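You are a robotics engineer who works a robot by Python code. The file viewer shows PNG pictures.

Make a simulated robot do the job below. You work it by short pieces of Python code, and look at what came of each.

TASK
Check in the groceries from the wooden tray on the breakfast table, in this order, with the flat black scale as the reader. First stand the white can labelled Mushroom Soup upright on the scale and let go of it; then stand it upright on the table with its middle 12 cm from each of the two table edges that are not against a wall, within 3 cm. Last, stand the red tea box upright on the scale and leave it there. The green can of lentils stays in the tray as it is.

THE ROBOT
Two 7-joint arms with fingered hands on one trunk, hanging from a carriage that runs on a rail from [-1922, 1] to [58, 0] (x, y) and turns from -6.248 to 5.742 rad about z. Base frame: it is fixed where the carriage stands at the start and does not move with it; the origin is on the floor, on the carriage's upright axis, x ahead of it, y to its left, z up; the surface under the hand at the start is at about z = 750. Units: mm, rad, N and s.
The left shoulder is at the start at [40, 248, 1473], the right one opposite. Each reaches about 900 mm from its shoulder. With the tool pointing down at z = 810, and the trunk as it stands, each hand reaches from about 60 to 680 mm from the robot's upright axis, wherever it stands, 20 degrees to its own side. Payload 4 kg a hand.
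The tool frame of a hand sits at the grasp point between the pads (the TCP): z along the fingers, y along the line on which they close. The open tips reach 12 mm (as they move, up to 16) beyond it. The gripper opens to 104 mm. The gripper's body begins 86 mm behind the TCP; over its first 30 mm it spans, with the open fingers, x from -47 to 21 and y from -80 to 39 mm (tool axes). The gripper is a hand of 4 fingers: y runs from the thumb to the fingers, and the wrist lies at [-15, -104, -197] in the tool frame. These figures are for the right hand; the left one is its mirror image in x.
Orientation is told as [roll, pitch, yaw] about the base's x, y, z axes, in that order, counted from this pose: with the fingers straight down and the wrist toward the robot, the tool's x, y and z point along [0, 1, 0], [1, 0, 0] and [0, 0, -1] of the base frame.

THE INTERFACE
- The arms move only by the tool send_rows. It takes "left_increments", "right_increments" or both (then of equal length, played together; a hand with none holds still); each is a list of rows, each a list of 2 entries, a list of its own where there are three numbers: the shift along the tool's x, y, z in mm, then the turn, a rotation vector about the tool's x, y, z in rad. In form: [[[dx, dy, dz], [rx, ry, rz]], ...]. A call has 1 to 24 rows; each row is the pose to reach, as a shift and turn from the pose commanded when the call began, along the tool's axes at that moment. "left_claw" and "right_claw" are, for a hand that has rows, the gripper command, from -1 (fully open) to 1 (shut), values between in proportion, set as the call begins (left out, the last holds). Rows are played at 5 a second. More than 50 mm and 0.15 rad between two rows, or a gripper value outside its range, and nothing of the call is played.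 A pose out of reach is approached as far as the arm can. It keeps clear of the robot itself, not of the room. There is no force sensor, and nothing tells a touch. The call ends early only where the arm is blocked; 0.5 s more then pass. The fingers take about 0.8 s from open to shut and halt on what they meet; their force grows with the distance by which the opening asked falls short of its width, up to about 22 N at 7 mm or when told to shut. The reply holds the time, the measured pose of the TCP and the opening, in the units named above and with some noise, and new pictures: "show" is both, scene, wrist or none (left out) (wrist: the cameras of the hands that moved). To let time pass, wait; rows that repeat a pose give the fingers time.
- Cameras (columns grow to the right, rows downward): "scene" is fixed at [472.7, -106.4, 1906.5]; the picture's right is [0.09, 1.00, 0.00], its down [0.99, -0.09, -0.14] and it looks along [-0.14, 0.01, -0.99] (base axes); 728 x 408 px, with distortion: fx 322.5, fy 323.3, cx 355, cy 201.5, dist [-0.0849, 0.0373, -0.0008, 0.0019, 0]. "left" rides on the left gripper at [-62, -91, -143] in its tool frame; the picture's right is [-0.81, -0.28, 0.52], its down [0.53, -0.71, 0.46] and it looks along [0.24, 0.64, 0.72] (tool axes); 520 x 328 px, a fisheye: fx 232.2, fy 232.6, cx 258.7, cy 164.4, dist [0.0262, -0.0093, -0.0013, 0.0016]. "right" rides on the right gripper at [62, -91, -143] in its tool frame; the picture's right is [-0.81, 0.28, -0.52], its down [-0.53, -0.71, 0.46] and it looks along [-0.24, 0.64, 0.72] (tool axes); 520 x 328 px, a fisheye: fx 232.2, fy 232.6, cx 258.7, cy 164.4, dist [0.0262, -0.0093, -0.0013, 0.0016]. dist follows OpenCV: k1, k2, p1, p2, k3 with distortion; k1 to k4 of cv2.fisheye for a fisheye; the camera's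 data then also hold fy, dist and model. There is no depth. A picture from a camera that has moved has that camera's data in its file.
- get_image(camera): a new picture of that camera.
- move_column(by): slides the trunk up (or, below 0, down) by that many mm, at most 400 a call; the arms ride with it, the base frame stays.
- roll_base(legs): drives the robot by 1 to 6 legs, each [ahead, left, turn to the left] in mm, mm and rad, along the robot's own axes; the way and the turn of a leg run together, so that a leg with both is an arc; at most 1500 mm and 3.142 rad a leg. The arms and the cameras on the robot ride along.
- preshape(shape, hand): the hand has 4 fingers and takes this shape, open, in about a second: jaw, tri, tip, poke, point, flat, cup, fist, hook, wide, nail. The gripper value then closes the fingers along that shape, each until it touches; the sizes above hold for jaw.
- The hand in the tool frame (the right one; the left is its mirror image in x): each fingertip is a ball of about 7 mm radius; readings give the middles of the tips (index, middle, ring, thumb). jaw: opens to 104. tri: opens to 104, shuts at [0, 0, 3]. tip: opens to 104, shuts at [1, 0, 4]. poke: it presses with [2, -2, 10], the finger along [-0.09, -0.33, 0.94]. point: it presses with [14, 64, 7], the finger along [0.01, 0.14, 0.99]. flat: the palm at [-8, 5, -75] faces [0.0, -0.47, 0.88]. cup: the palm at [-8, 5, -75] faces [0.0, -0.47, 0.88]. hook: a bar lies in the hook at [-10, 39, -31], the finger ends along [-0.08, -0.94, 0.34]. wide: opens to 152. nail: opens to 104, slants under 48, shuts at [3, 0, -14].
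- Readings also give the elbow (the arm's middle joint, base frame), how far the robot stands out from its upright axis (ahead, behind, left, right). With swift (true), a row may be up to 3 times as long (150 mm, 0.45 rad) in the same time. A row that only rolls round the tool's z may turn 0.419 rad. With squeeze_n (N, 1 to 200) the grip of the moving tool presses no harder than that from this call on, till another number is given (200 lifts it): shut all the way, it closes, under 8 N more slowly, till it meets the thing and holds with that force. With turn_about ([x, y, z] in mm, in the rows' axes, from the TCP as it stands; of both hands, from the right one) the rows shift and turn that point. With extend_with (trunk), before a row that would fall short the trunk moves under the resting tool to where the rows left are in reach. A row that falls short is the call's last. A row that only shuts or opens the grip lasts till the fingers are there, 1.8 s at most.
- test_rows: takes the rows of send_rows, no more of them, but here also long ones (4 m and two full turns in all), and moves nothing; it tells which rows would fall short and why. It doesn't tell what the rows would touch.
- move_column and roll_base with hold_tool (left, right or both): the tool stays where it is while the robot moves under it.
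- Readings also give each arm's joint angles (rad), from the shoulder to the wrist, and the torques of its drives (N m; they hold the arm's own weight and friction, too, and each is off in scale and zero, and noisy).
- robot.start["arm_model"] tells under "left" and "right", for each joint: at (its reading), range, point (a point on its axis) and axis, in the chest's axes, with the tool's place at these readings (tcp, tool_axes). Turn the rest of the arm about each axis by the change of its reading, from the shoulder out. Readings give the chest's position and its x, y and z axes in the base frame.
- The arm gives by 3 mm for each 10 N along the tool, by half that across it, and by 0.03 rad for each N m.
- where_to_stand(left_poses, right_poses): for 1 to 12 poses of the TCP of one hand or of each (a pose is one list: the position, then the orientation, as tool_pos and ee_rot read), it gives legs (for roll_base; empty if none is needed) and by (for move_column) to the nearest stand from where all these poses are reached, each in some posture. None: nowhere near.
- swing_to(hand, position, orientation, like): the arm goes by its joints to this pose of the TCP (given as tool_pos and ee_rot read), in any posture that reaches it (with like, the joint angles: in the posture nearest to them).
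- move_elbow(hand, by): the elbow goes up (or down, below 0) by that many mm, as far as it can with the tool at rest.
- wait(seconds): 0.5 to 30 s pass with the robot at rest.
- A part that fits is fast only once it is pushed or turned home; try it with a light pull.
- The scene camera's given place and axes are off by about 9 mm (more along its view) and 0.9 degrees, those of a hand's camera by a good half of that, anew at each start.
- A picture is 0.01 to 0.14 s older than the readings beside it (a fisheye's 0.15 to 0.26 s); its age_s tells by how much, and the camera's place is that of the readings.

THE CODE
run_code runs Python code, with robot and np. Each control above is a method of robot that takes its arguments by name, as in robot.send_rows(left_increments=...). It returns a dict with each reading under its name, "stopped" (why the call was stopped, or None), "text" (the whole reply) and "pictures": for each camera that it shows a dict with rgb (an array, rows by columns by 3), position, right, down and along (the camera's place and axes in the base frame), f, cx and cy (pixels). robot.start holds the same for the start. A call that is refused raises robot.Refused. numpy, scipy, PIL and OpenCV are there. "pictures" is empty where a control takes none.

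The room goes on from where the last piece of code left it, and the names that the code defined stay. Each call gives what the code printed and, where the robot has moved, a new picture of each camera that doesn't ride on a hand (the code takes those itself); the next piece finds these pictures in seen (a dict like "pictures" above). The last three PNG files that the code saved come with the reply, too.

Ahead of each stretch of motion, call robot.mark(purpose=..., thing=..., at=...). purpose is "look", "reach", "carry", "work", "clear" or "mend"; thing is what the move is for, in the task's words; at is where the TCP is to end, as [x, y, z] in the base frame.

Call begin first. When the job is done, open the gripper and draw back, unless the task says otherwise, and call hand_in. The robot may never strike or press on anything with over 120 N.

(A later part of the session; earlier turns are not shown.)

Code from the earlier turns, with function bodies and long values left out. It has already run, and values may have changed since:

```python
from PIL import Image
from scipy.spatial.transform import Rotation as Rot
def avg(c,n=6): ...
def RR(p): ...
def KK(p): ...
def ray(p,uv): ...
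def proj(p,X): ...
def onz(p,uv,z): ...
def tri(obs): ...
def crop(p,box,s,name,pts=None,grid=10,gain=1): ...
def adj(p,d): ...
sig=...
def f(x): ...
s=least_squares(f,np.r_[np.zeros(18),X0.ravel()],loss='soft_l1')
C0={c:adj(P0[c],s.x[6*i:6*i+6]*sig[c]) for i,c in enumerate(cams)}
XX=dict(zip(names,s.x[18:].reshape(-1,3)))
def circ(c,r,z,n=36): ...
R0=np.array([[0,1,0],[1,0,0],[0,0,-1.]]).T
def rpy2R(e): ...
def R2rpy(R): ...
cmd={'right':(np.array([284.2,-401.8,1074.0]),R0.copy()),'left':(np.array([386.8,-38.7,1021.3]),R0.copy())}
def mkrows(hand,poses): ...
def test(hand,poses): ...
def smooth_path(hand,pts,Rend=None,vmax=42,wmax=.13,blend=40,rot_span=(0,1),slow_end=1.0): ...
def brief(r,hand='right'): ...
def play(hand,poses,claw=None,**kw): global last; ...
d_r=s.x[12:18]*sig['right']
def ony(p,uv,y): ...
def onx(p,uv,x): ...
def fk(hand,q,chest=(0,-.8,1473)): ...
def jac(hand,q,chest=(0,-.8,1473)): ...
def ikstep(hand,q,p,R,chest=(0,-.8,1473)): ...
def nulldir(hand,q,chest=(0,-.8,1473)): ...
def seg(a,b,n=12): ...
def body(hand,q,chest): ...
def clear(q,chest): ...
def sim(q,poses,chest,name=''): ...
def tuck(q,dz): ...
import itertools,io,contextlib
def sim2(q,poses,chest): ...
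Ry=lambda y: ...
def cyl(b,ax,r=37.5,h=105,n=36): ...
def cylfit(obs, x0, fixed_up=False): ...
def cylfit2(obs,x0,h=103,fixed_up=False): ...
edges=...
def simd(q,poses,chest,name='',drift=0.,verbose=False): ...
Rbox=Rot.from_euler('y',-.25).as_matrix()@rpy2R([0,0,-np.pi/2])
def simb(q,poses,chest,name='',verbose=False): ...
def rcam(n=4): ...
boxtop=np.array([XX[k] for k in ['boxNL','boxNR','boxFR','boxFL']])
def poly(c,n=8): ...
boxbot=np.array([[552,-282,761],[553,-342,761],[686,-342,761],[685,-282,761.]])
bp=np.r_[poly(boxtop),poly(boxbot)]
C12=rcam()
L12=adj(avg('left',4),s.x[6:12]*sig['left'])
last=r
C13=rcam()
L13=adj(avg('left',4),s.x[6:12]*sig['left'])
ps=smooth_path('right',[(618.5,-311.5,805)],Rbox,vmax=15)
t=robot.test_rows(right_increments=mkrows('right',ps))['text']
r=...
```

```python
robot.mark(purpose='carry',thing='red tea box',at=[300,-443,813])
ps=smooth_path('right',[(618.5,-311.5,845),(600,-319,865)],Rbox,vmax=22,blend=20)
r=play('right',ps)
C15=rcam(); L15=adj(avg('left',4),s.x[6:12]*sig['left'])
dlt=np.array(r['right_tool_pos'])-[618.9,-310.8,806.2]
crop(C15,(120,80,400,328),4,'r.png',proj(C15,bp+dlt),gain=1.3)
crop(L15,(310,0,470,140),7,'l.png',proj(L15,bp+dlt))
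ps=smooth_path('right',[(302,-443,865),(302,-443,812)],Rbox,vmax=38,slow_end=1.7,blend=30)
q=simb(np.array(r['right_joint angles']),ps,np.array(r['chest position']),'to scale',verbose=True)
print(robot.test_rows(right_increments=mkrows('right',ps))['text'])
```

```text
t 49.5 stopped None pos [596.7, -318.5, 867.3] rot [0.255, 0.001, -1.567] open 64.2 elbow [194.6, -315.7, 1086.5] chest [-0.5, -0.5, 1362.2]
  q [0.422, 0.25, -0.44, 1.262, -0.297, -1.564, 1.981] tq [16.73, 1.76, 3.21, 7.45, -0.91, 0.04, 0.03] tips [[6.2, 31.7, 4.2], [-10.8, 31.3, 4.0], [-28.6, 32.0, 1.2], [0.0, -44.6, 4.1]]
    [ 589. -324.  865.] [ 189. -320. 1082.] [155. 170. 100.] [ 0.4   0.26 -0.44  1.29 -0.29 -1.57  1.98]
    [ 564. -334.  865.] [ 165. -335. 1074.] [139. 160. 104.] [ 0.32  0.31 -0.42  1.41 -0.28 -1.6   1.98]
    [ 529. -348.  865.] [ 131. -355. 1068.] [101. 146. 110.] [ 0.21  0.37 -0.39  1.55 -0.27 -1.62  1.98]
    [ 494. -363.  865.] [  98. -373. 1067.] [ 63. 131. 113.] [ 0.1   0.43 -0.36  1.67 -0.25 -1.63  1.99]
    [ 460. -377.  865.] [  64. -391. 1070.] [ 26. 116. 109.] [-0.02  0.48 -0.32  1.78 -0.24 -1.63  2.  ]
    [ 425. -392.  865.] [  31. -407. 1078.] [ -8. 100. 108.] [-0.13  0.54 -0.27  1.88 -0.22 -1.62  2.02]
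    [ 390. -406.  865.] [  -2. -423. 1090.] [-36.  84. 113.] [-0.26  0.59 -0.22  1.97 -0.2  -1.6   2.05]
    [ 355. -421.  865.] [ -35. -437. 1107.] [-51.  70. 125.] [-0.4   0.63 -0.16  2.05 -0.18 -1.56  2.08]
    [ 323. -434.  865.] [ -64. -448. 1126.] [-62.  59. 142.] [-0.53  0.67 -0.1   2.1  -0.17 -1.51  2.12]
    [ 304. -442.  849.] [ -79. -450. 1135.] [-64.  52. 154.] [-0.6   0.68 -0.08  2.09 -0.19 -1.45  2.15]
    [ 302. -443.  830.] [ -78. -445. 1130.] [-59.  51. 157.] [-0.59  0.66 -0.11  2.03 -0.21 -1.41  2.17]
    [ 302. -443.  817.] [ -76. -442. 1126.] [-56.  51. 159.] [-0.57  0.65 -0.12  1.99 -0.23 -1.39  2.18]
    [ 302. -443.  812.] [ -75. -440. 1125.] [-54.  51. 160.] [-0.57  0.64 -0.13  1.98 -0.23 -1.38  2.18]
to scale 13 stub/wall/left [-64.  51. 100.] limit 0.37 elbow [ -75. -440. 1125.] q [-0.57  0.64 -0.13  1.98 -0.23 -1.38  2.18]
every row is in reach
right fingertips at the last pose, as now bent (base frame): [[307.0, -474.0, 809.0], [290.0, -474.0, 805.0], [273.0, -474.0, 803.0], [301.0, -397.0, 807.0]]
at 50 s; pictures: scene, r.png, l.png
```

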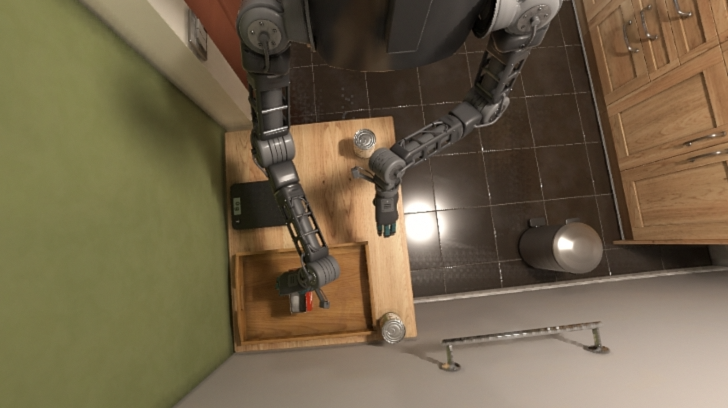

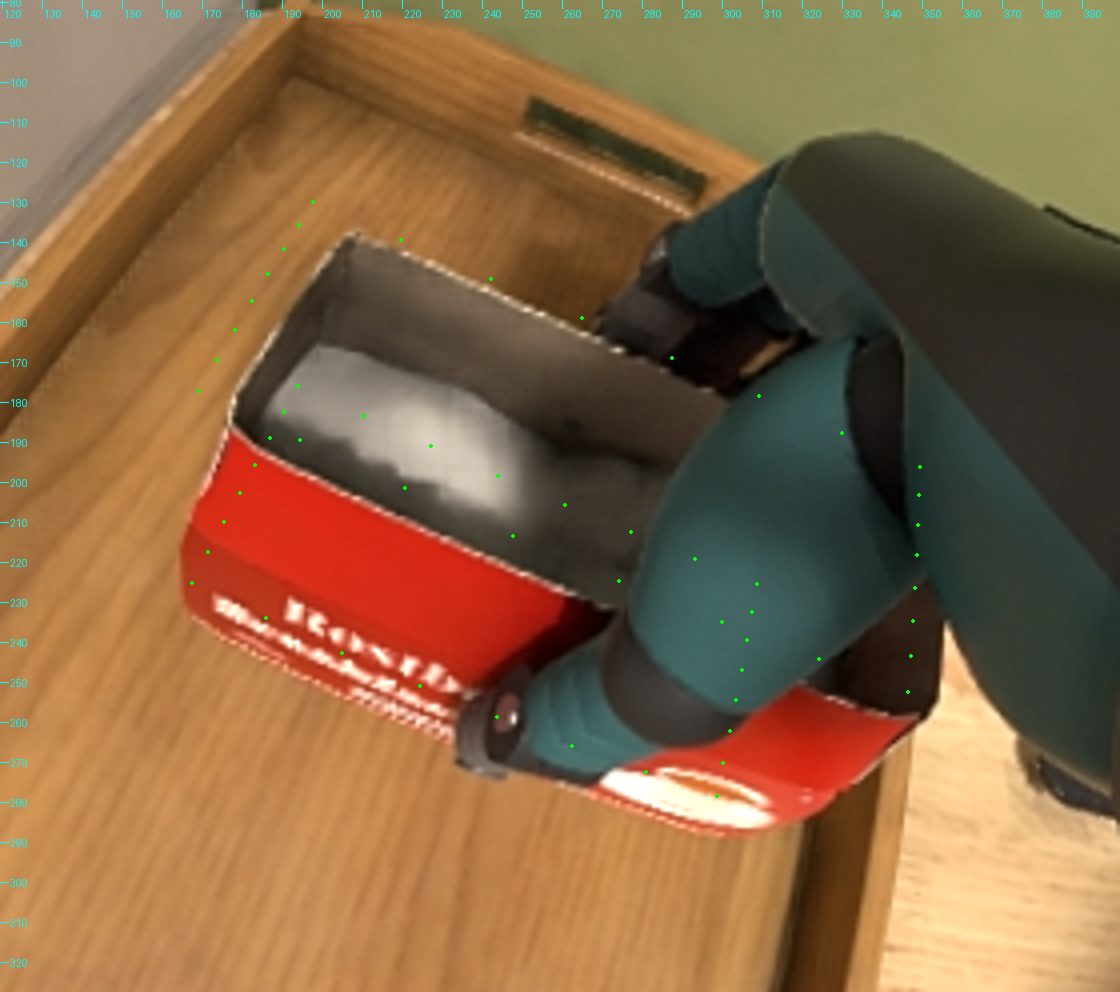

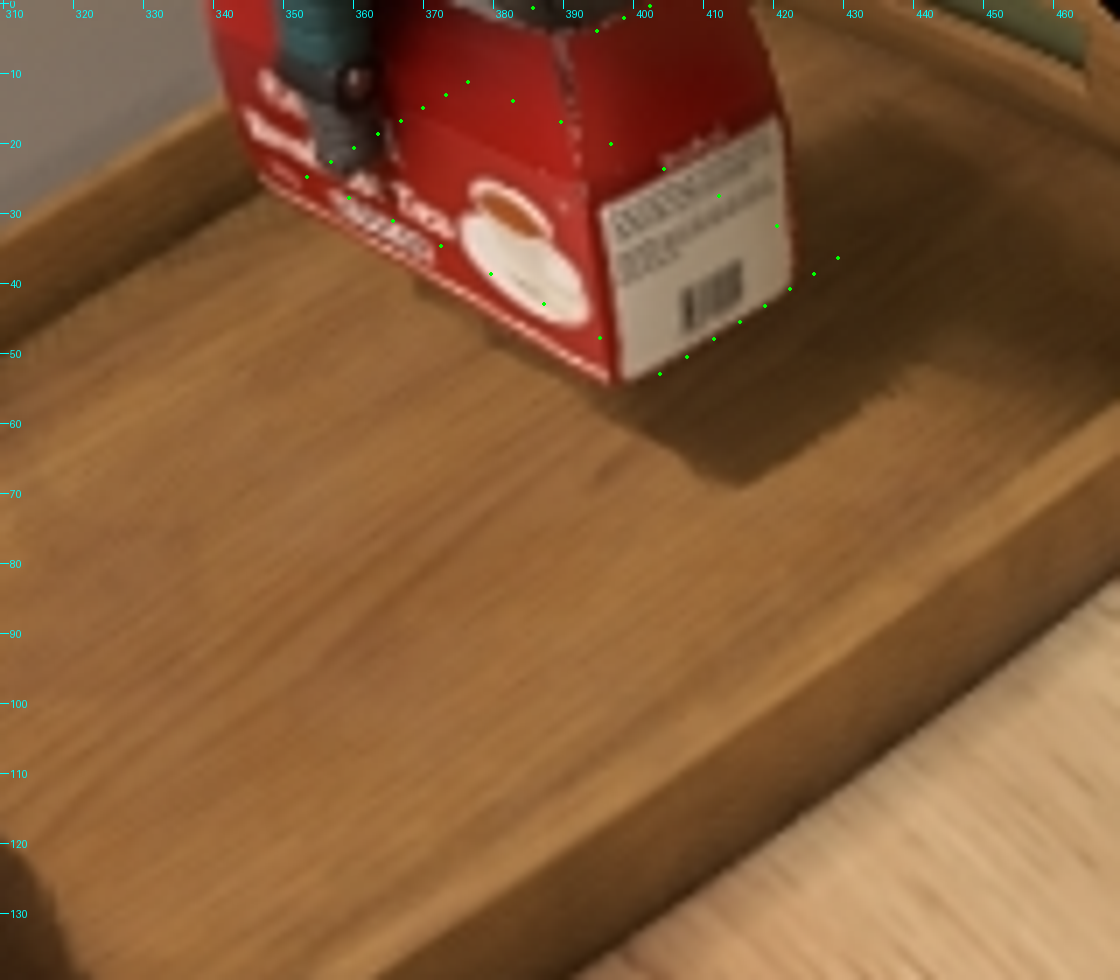

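```python
qn=np.array(last['right_joint angles']); ch=np.array(last['chest position']); sv=cmd['right']
Rz=lambda a:Rot.from_euler('z',a).as_matrix()
for dy,yy in itertools.product([0,-.3,-.55],[-443,-420]):
    ps=smooth_path('right',[(302,yy,865),(302,yy,812)],Rz(dy)@Rbox,vmax=38,blend=30,rot_span=(0,.8)); simb(qn,ps,ch,f'direct dyaw {dy} y {yy}')
def tuck2(q,q2,chest):
    p,R,pts,_=fk('right',q,chest); z0=pts[3][2]; zs=[]
    while q[1]>q2:
        n=nulldir('right',q,chest); n=-n*np.sign(n[1]); q=ikstep('right',q+.01*n,p,R,chest); zs.append(fk('right',q,chest)[2][3][2]-z0)
    return q,zs[-1],min(zs)
for mid in [(520,-436,865),(480,-436,865),(470,-400,865)]:
  for q2 in [.3,.2,.1]:
    cmd['right']=sv; ps=smooth_path('right',[mid],Rbox,vmax=38); q=simb(qn,ps,ch,f'leg1 {mid}'); cmd['right']=ps[-1]
    q,dz,dzm=tuck2(q,q2,ch); print('   tuck',q2,round(dz),round(dzm),fk('right',q,ch)[2][3].round())
    ps=smooth_path('right',[(302,-436,865),(302,-436,812)],Rbox,vmax=38,blend=30); q=simb(q,ps,ch,'   leg2'); cmd['right']=ps[-1]
    ps=smooth_path('right',[(302,-436,900)],Rbox); q=simb(q,ps,ch,'   up')
cmd['right']=sv
```

```text
direct dyaw 0 y -443 12 stub/wall/left [-62.  51. 100.] limit 0.37 elbow [ -75. -440. 1125.] q [-0.57  0.64 -0.13  1.98 -0.23 -1.38  2.19]
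direct dyaw 0 y -420 12 stub/wall/left [-55.  66.  95.] limit 0.36 elbow [ -72. -434. 1118.] q [-0.54  0.62 -0.19  1.99 -0.27 -1.42  2.2 ]
direct dyaw -0.3 y -443 12 stub/wall/left [-25.  57.  99.] limit 0.26 elbow [ -58. -404. 1093.] q [-0.46  0.51 -0.12  1.92 -0.26 -1.58  2.29]
direct dyaw -0.3 y -420 12 stub/wall/left [-16.  80.  92.] limit 0.23 elbow [ -56. -396. 1088.] q [-0.44  0.49 -0.17  1.94 -0.29 -1.62  2.31]
direct dyaw -0.55 y -443 12 stub/wall/left [ 6. 66. 99.] limit 0.13 elbow [ -39. -374. 1072.] q [-0.36  0.41 -0.08  1.86 -0.28 -1.73  2.38]
direct dyaw -0.55 y -420 12 stub/wall/left [15. 89. 96.] limit 0.1 elbow [ -37. -366. 1068.] q [-0.35  0.38 -0.12  1.87 -0.31 -1.76  2.4 ]
leg1 (520, -436, 865) 6 stub/wall/left [ 60.  58. 104.] limit 0.44 elbow [ 111. -397. 1081.] q [ 0.15  0.5  -0.28  1.55 -0.16 -1.51  1.91]
   tuck 0.3 -25 -25 [ 104. -341. 1056.]
   leg2 10 stub/wall/left [ 30.  58. 141.] limit 0.4 elbow [-103. -348. 1086.] q [-0.58  0.3   0.06  1.98 -0.4  -1.29  1.89]
   up 4 stub/wall/left [ 26.  58. 148.] limit 0.27 elbow [-113. -360. 1096.] q [-0.62  0.34  0.13  2.24 -0.32 -1.48  1.77]
leg1 (520, -436, 865) 6 stub/wall/left [ 60.  58. 104.] limit 0.44 elbow [ 111. -397. 1081.] q [ 0.15  0.5  -0.28  1.55 -0.16 -1.51  1.91]
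   tuck 0.2 -32 -32 [ 104. -313. 1049.]
   leg2 10 stub/wall/left [ 62.  58. 141.] limit 0.4 elbow [-105. -323. 1079.] q [-0.57  0.22  0.1   1.98 -0.44 -1.26  1.81]
   up 4 stub/wall/left [ 54.  58. 148.] limit 0.27 elbow [-114. -332. 1087.] q [-0.61  0.24  0.16  2.24 -0.36 -1.46  1.69]
leg1 (520, -436, 865) 6 stub/wall/left [ 60.  58. 104.] limit 0.44 elbow [ 111. -397. 1081.] q [ 0.15  0.5  -0.28  1.55 -0.16 -1.51  1.91]
   tuck 0.1 -36 -36 [ 107. -285. 1045.]
   leg2 10 stub/wall/left [ 62.  58. 140.] limit 0.4 elbow [-105. -323. 1079.] q [-0.57  0.22  0.1   1.98 -0.44 -1.26  1.81]
   up 4 stub/wall/left [ 54.  58. 148.] limit 0.27 elbow [-114. -332. 1087.] q [-0.61  0.24  0.16  2.24 -0.36 -1.46  1.69]
leg1 (480, -436, 865) 7 stub/wall/left [ 22.  58. 102.] limit 0.43 elbow [  74. -410. 1081.] q [ 0.02  0.54 -0.24  1.69 -0.16 -1.54  1.94]
   tuck 0.3 -30 -30 [  64. -342. 1051.]
   leg2 9 stub/wall/left [ 36.  58. 141.] limit 0.4 elbow [-104. -342. 1085.] q [-0.57  0.28  0.07  1.98 -0.41 -1.28  1.87]
   up 4 stub/wall/left [ 33.  58. 148.] limit 0.27 elbow [-113. -353. 1094.] q [-0.62  0.31  0.14  2.24 -0.33 -1.48  1.76]
leg1 (480, -436, 865) 7 stub/wall/left [ 22.  58. 102.] limit 0.43 elbow [  74. -410. 1081.] q [ 0.02  0.54 -0.24  1.69 -0.16 -1.54  1.94]
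   tuck 0.2 -37 -37 [  64. -315. 1044.]
   leg2 9 stub/wall/left [ 62.  58. 141.] limit 0.4 elbow [-105. -323. 1079.] q [-0.57  0.22  0.1   1.98 -0.44 -1.26  1.81]
   up 4 stub/wall/left [ 54.  58. 148.] limit 0.27 elbow [-114. -332. 1087.] q [-0.61  0.24  0.16  2.24 -0.36 -1.46  1.69]
leg1 (480, -436, 865) 7 stub/wall/left [ 22.  58. 102.] limit 0.43 elbow [  74. -410. 1081.] q [ 0.02  0.54 -0.24  1.69 -0.16 -1.54  1.94]
   tuck 0.1 -42 -42 [  67. -285. 1039.]
   leg2 9 stub/wall/left [ 62.  58. 141.] limit 0.4 elbow [-105. -323. 1079.] q [-0.57  0.22  0.1   1.98 -0.44 -1.26  1.81]
   up 4 stub/wall/left [ 54.  58. 148.] limit 0.27 elbow [-114. -332. 1087.] q [-0.61  0.24  0.16  2.24 -0.36 -1.46  1.69]
leg1 (470, -400, 865) 7 stub/wall/left [ 26.  94. 101.] limit 0.4 elbow [  70. -398. 1074.] q [ 0.    0.5  -0.29  1.74 -0.2  -1.59  1.98]
   tuck 0.3 -24 -24 [  57. -340. 1050.]
   leg2 8 stub/wall/left [ 20.  58. 124.] limit 0.41 elbow [-101. -360. 1090.] q [-0.58  0.35  0.03  1.98 -0.39 -1.3   1.93]
   up 4 stub/wall/left [ 13.  58. 148.] limit 0.27 elbow [-111. -373. 1102.] q [-0.63  0.38  0.12  2.24 -0.3  -1.5   1.82]
leg1 (470, -400, 865) 7 stub/wall/left [ 26.  94. 101.] limit 0.4 elbow [  70. -398. 1074.] q [ 0.    0.5  -0.29  1.74 -0.2  -1.59  1.98]
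   tuck 0.2 -31 -31 [  54. -312. 1043.]
   leg2 8 stub/wall/left [ 50.  58. 123.] limit 0.41 elbow [-104. -331. 1082.] q [-0.57  0.25  0.09  1.98 -0.43 -1.27  1.84]
   up 4 stub/wall/left [ 45.  58. 148.] limit 0.27 elbow [-114. -341. 1090.] q [-0.61  0.27  0.15  2.24 -0.35 -1.46  1.72]
leg1 (470, -400, 865) 7 stub/wall/left [ 26.  94. 101.] limit 0.4 elbow [  70. -398. 1074.] q [ 0.    0.5  -0.29  1.74 -0.2  -1.59  1.98]
   tuck 0.1 -36 -36 [  54. -281. 1038.]
   leg2 8 stub/wall/left [ 54.  58. 120.] limit 0.41 elbow [-105. -327. 1080.] q [-0.57  0.23  0.1   1.98 -0.44 -1.26  1.82]
   up 4 stub/wall/left [ 49.  58. 148.] limit 0.27 elbow [-114. -337. 1089.] q [-0.61  0.26  0.16  2.24 -0.36 -1.46  1.71]
at 50 s; pictures: none, as the robot has not moved
```

```python
robot.mark(purpose='carry',thing='red tea box',at=[301,-438,813])
ps=smooth_path('right',[(530,-438,865)],Rbox,vmax=34)
r=play('right',ps)
q=np.array(r['right_joint angles']); q2_,dz,_=tuck2(q,.15,ch); print('dz',dz,fk('right',q2_,ch)[2][3].round())
r=robot.move_elbow(hand='right',by=float(round(dz))); last=r; brief(r)
ps=smooth_path('right',[(302,-438,865),(302,-438,812)],Rbox,vmax=34,slow_end=1.7,blend=30)
q=simb(np.array(r['right_joint angles']),ps,np.array(r['chest position']),'to scale',verbose=True)
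C16=rcam(); crop(C16,(120,80,400,328),4,'r.png',gain=1.3)
```

```text
t 51.3 stopped None pos [526.3, -438.0, 866.9] rot [0.255, 0.001, -1.565] open 63.4 elbow [116.4, -392.2, 1080.9] chest [0.2, -0.4, 1362.6]
  q [0.161, 0.497, -0.272, 1.532, -0.164, -1.497, 1.901] tq [11.95, 7.5, 5.12, 7.61, -0.87, 0.02, 0.02] tips [[5.5, 31.2, 3.8], [-10.1, 30.4, 3.5], [-28.6, 30.9, 0.0], [-0.5, -45.0, 3.0]]
dz -33.55183051951599 [ 110. -298. 1048.]
t 52.5 stopped None pos [526.2, -438.3, 867.0] rot [0.253, 0.001, -1.565] open 63.4 elbow [109.6, -322.2, 1052.5] chest [0.3, -0.6, 1362.2]
  q [0.124, 0.234, 0.003, 1.532, -0.415, -1.428, 1.66] tq [12.3, 5.07, 1.94, 8.49, -0.88, 0.28, 0.1] tips [[5.5, 31.2, 3.8], [-10.1, 30.4, 3.5], [-28.6, 30.9, 0.0], [-0.5, -45.0, 3.0]]
    [ 520. -438.  865.] [ 104. -324. 1051.] [103.  56. 148.] [ 0.11  0.23  0.    1.55 -0.42 -1.44  1.66]
    [ 498. -438.  865.] [  82. -326. 1048.] [ 88.  56. 150.] [ 0.03  0.24  0.02  1.63 -0.41 -1.45  1.66]
    [ 467. -438.  865.] [  51. -328. 1046.] [ 71.  56. 151.] [-0.06  0.24  0.04  1.73 -0.41 -1.46  1.66]
    [ 436. -438.  865.] [  20. -329. 1047.] [ 60.  56. 152.] [-0.16  0.24  0.06  1.83 -0.4  -1.46  1.67]
    [ 405. -438.  865.] [ -11. -330. 1051.] [ 56.  56. 147.] [-0.26  0.24  0.08  1.91 -0.4  -1.45  1.68]
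    [ 374. -438.  865.] [ -42. -330. 1058.] [ 56.  56. 143.] [-0.36  0.24  0.1   1.99 -0.39 -1.43  1.69]
    [ 343. -438.  865.] [ -73. -329. 1067.] [ 57.  56. 143.] [-0.46  0.24  0.12  2.06 -0.39 -1.41  1.71]
    [ 314. -438.  861.] [-100. -327. 1079.] [ 59.  56. 147.] [-0.56  0.23  0.14  2.11 -0.4  -1.37  1.73]
    [ 303. -438.  843.] [-109. -324. 1083.] [ 62.  56. 151.] [-0.59  0.22  0.13  2.08 -0.41 -1.32  1.76]
    [ 302. -438.  827.] [-107. -323. 1081.] [ 63.  56. 153.] [-0.58  0.22  0.12  2.03 -0.43 -1.28  1.79]
    [ 302. -438.  816.] [-106. -323. 1080.] [ 63.  56. 155.] [-0.57  0.22  0.11  2.   -0.43 -1.26  1.8 ]
    [ 302. -438.  812.] [-105. -323. 1080.] [ 63.  56. 156.] [-0.57  0.22  0.11  1.98 -0.44 -1.25  1.81]
to scale 12 stub/wall/left [ 56.  56. 143.] limit 0.4 elbow [-105. -323. 1080.] q [-0.57  0.22  0.11  1.98 -0.44 -1.25  1.81]
at 53 s; pictures: scene, r.png
```

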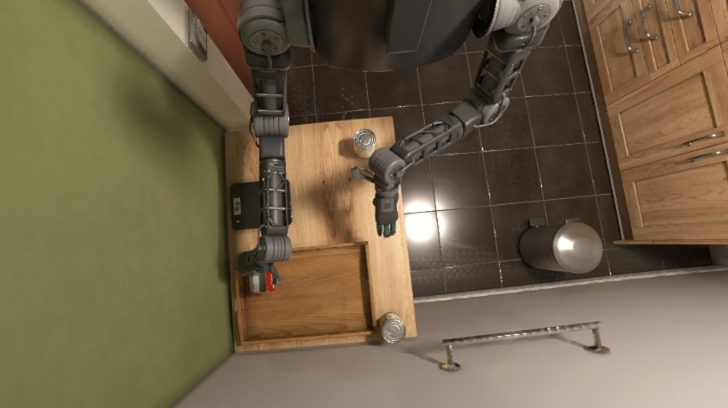

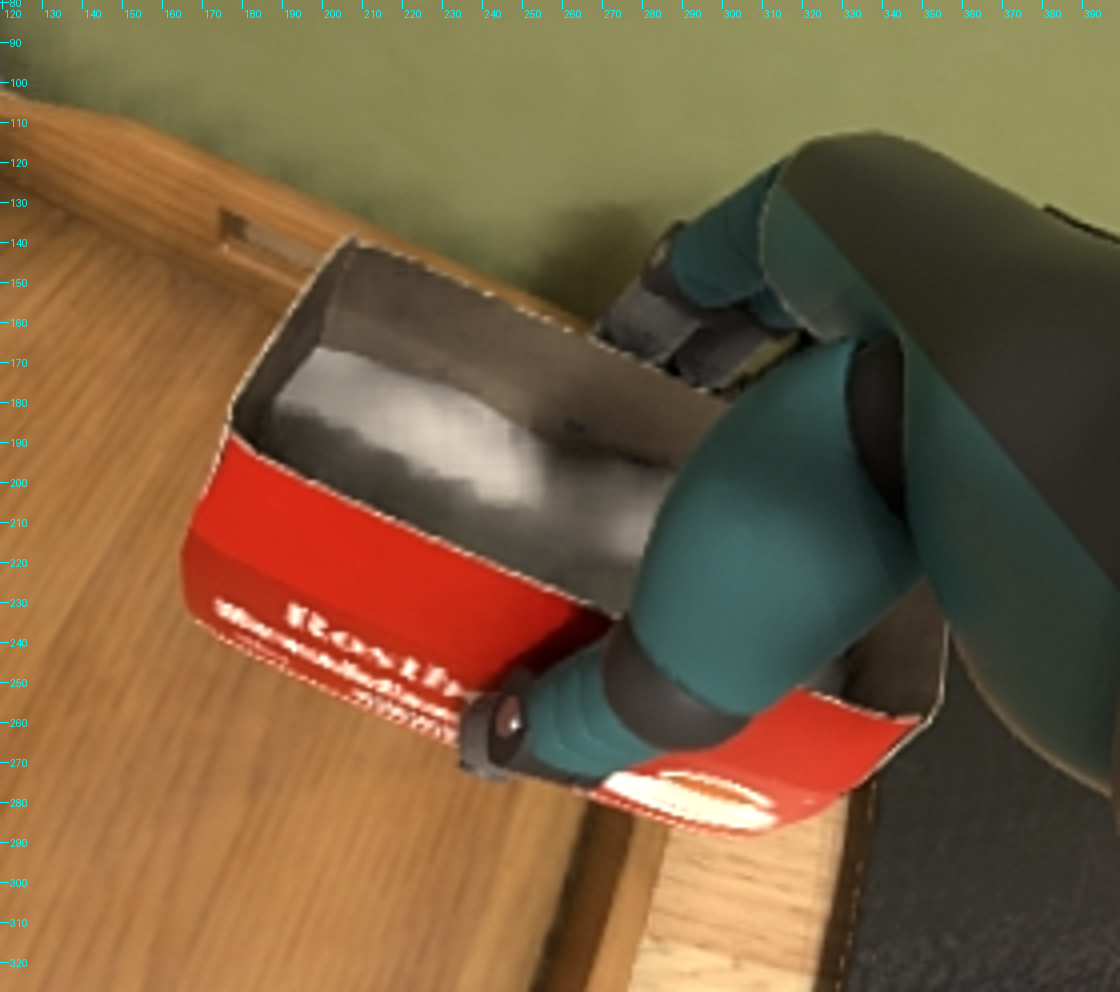

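```python
ps=smooth_path('right',[(303,-438,865),(303,-438,811)],Rbox,vmax=34,slow_end=1.8,blend=30)
r=play('right',ps)
C17=rcam(); S17=adj(avg('scene',6),s.x[0:6]*sig['scene'])
crop(C17,(100,60,420,328),3,'r.png',gain=1.4,grid=20)
crop(S17,(215,165,300,240),12,'s.png',gain=1.4)
```

```text
t 55.2 stopped None pos [300.9, -438.8, 812.5] rot [0.256, 0.0, -1.567] open 61.8 elbow [-107.2, -317.9, 1081.2] chest [0.4, -0.4, 1362.1]
  q [-0.576, 0.208, 0.119, 1.984, -0.443, -1.234, 1.799] tq [-0.49, 3.02, 2.67, 5.96, -0.59, -0.13, 0.02] tips [[7.4, 30.7, 3.7], [-12.3, 31.5, 3.2], [-27.1, 31.6, 0.5], [-0.5, -45.0, 3.0]]
at 55 s; pictures: scene, r.png, s.png
```

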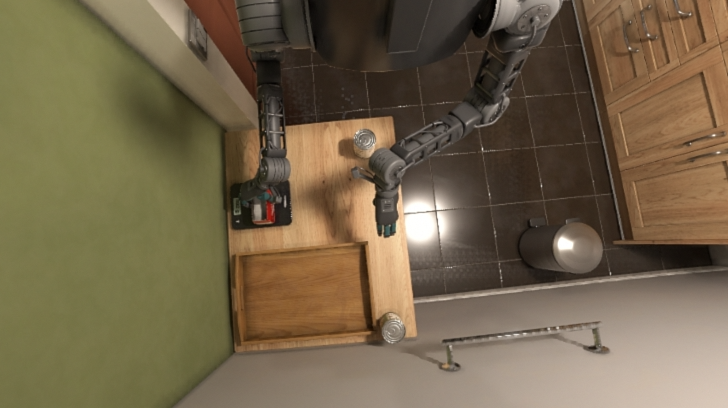

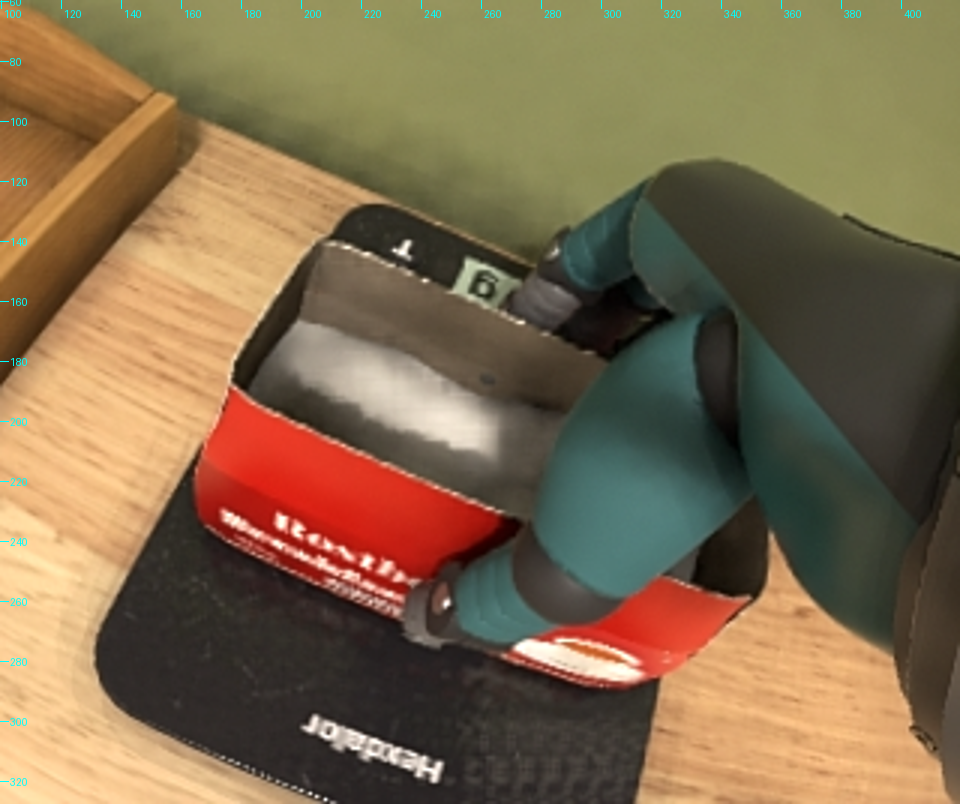

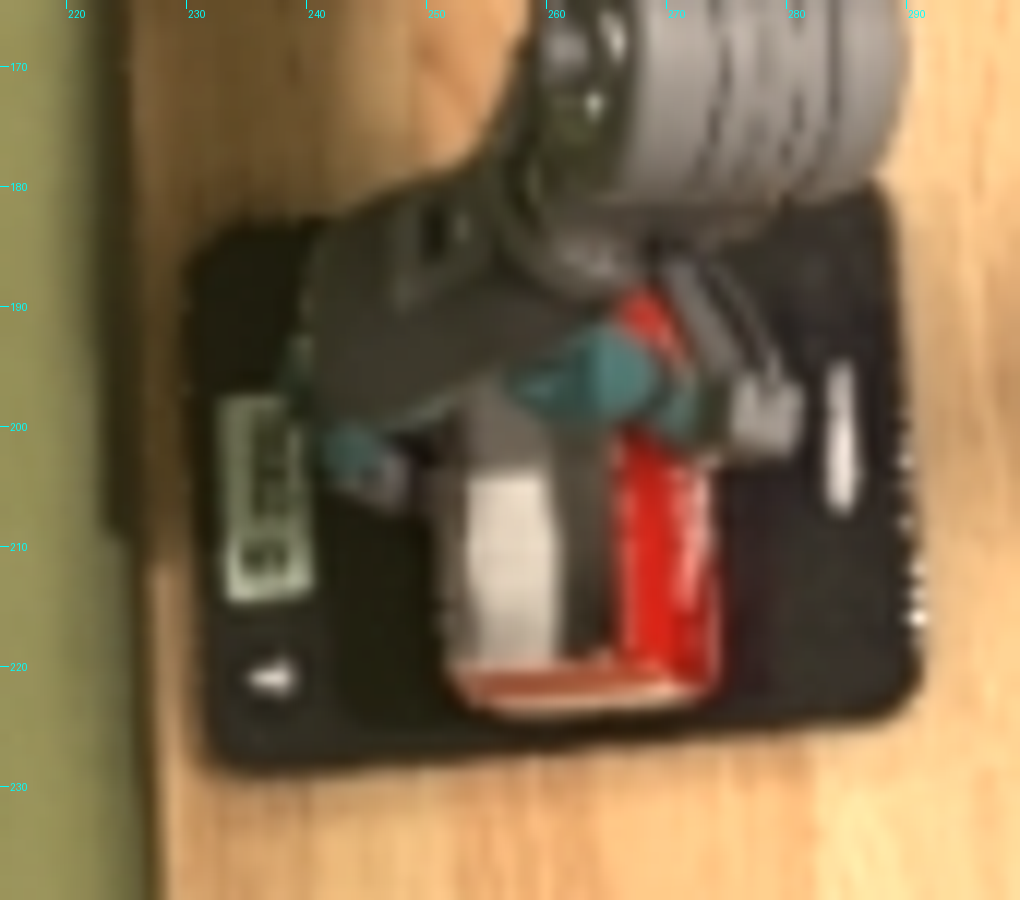

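```python
robot.mark(purpose='clear',thing='red tea box',at=[301,-439,972])
r=play('right',[cmd['right']],claw=-1)
if r['right_opening']<90:
    r=robot.wait(seconds=.5); last=r; brief(r)
if r['right_opening']>=88:
    r=robot.move_column(by=160); last=r; brief(r); print(r['left_tool_pos'],r['stands out'])
C18=rcam(); S18=adj(avg('scene',8),s.x[0:6]*sig['scene']); L18=adj(avg('left',4),s.x[6:12]*sig['left'])
crop(C18,(100,100,380,328),4,'r.png',gain=1.3,grid=20)
cp=cyl(np.array([129,-61,750]),[0,0,1],h=103)
crop(S18,(215,100,425,360),5,'s.png',proj(S18,np.r_[cp,edges]))
print('can top',onz(S18,(364,138.6),853).round(1))
d=np.abs(S18['rgb'].astype(int)-C0['scene']['rgb'].astype(int)).max(2)
Image.fromarray(np.clip(d*3,0,255).astype(np.uint8)).resize((1456,816)).save('d.png')
```

```text
t 60.4 stopped None pos [300.9, -439.5, 809.9] rot [0.254, 0.0, -1.568] open 95.8 elbow [-106.6, -319.6, 1082.4] chest [0.4, -0.2, 1365.1]
  q [-0.574, 0.208, 0.119, 1.977, -0.442, -1.23, 1.799] tq [0.27, 3.7, 2.54, 7.57, -0.7, 0.12, 0.03] tips [[5.9, 57.4, 3.3], [-10.9, 58.5, 4.0], [-27.8, 60.2, 1.2], [0.5, -60.2, 0.7]]
t 63.0 stopped None pos [300.4, -439.2, 969.4] rot [0.254, 0.0, -1.568] open 95.8 elbow [-103.9, -318.8, 1242.0] chest [0.4, 0.3, 1523.2]
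  q [-0.574, 0.209, 0.117, 1.976, -0.44, -1.23, 1.803] tq [-0.24, 3.89, 2.76, 7.88, -0.62, 0.08, -0.01] tips [[5.9, 57.4, 3.3], [-10.9, 58.5, 4.0], [-27.8, 60.2, 1.2], [0.5, -60.2, 0.7]]
[387.0, -37.5, 1068.8] [463.0, 168.0, 350.0, 515.0]
can top [124.4 -60.2 853. ]
at 65 s; pictures: scene, r.png, s.png, d.png
```

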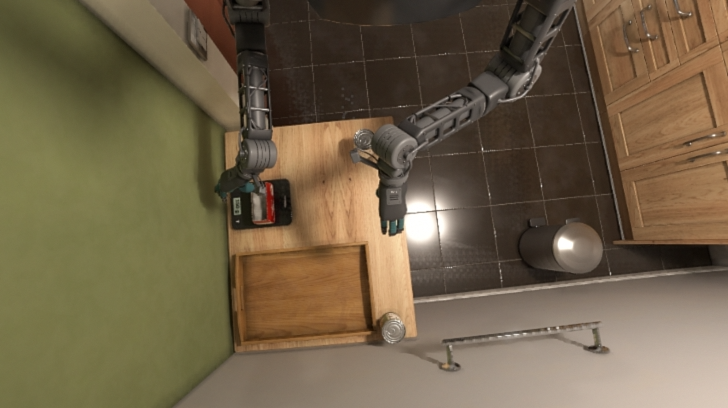

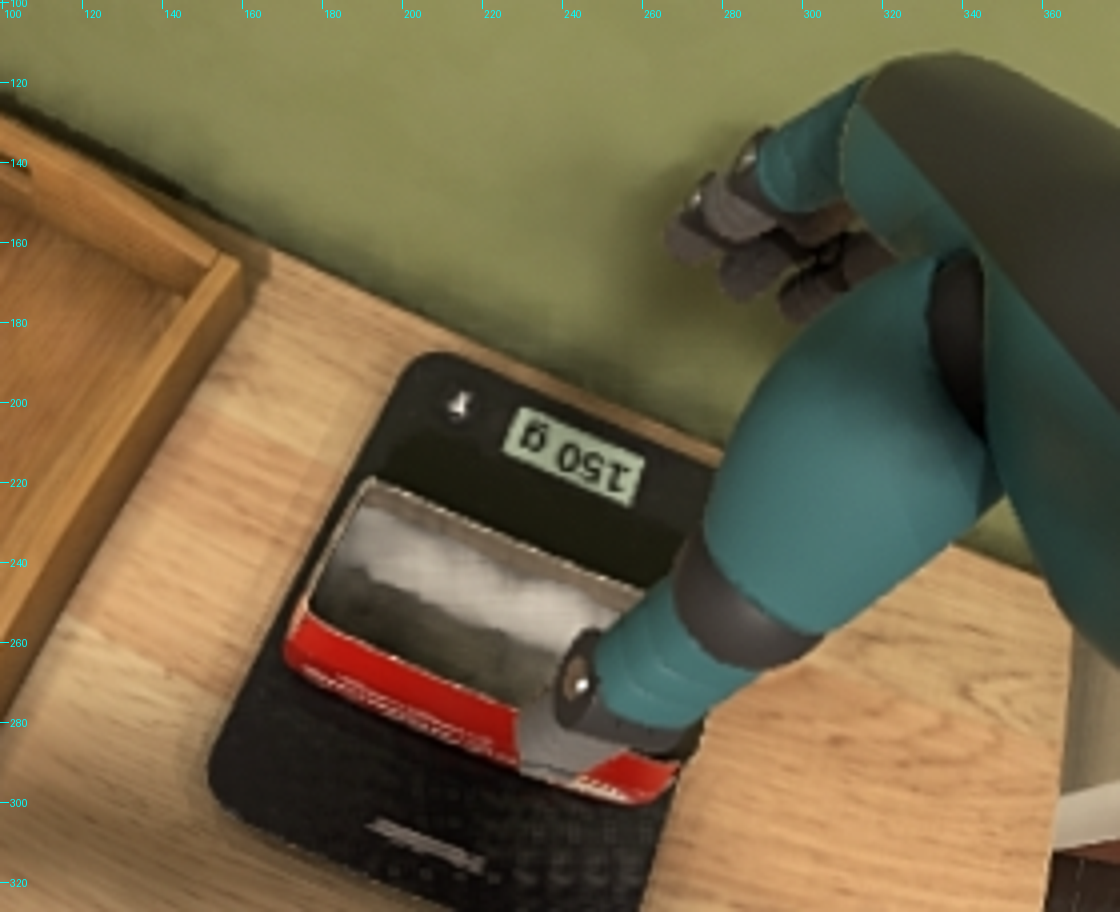

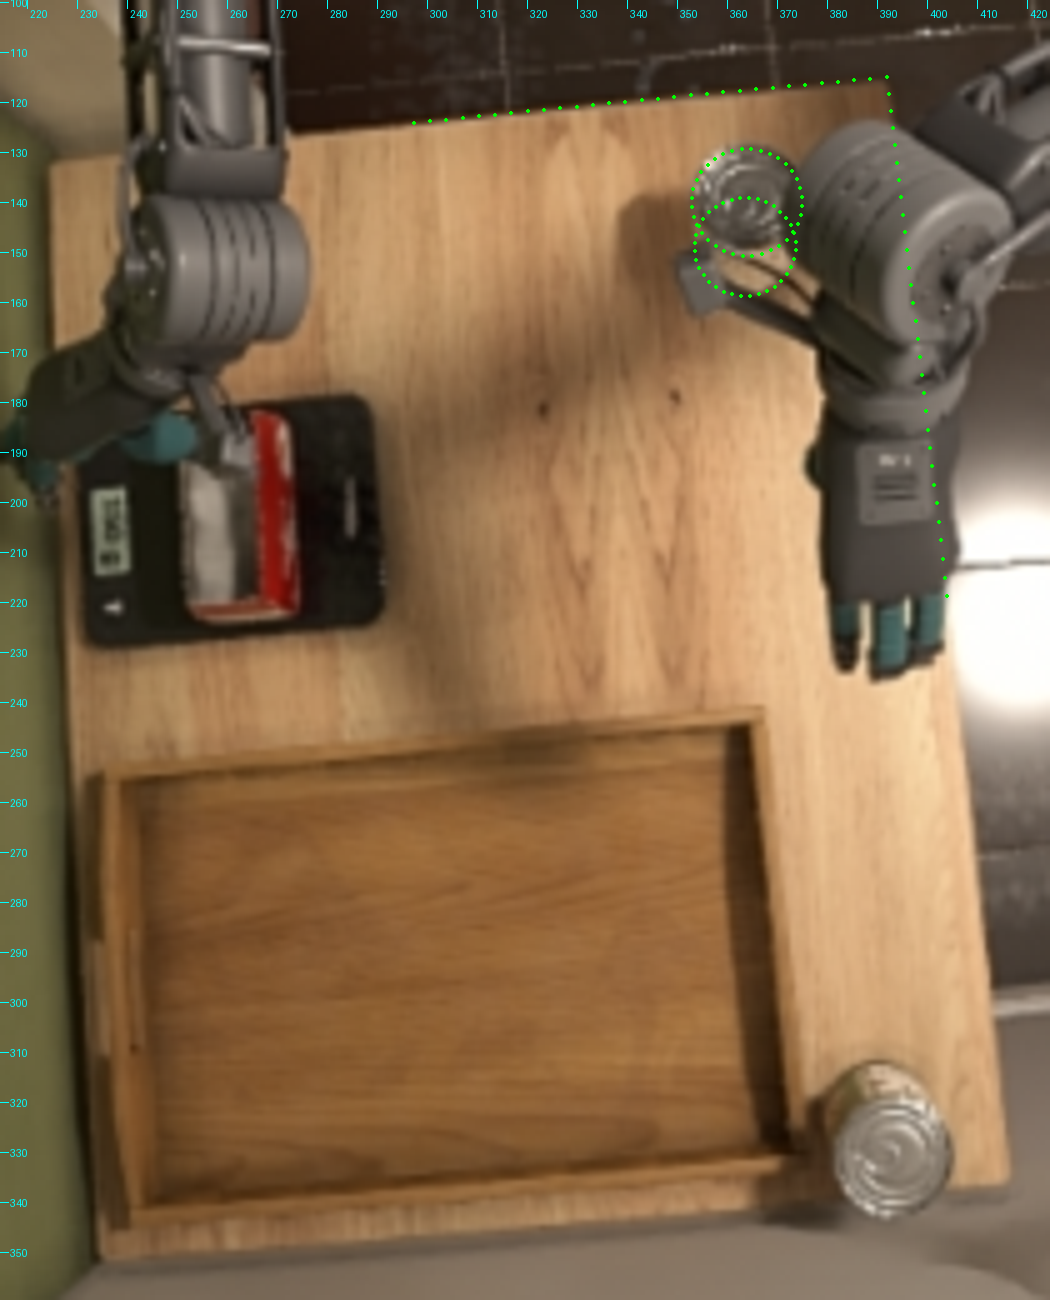

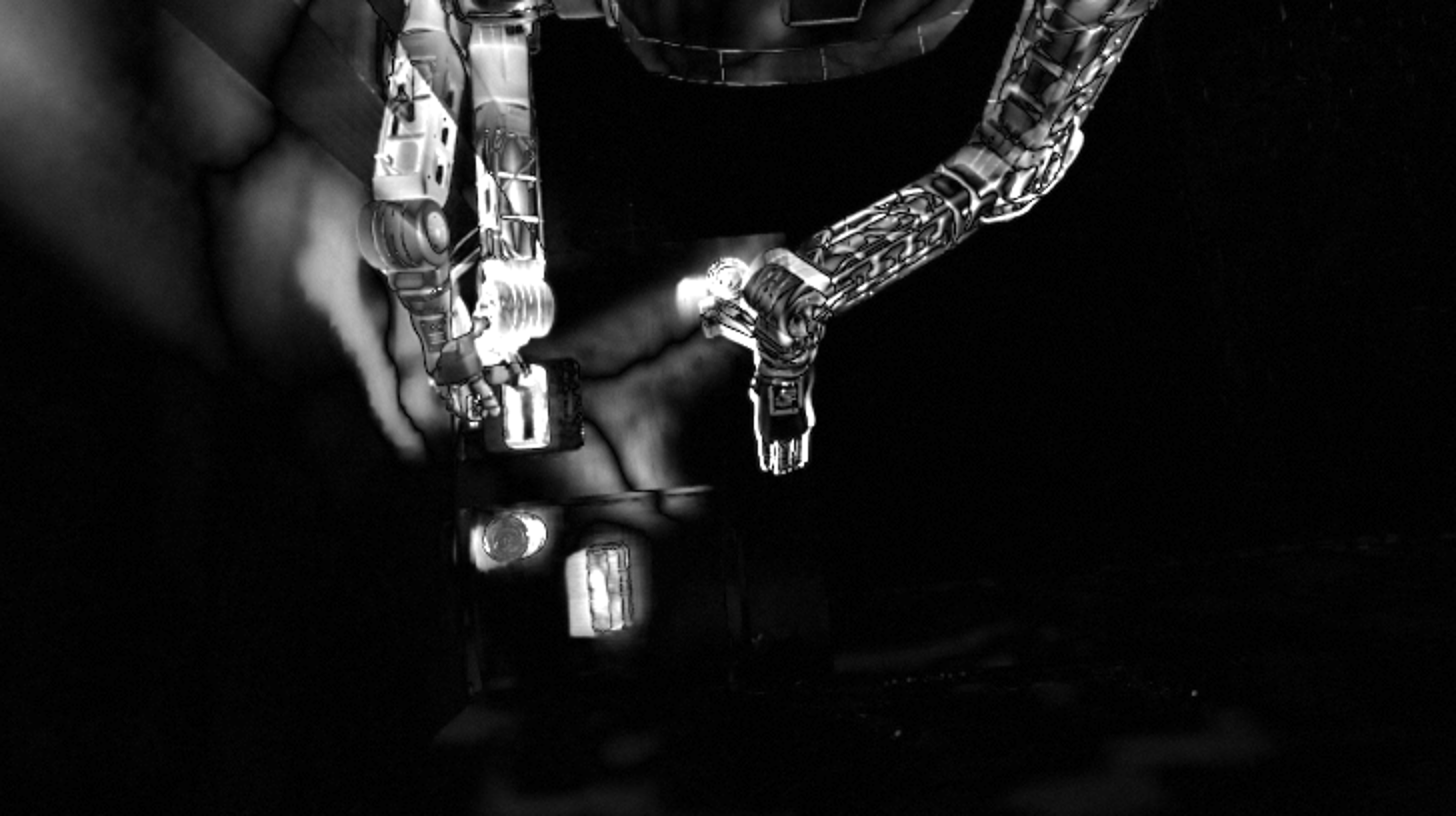

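Request:
hand_in()

```text
Handed in.
```

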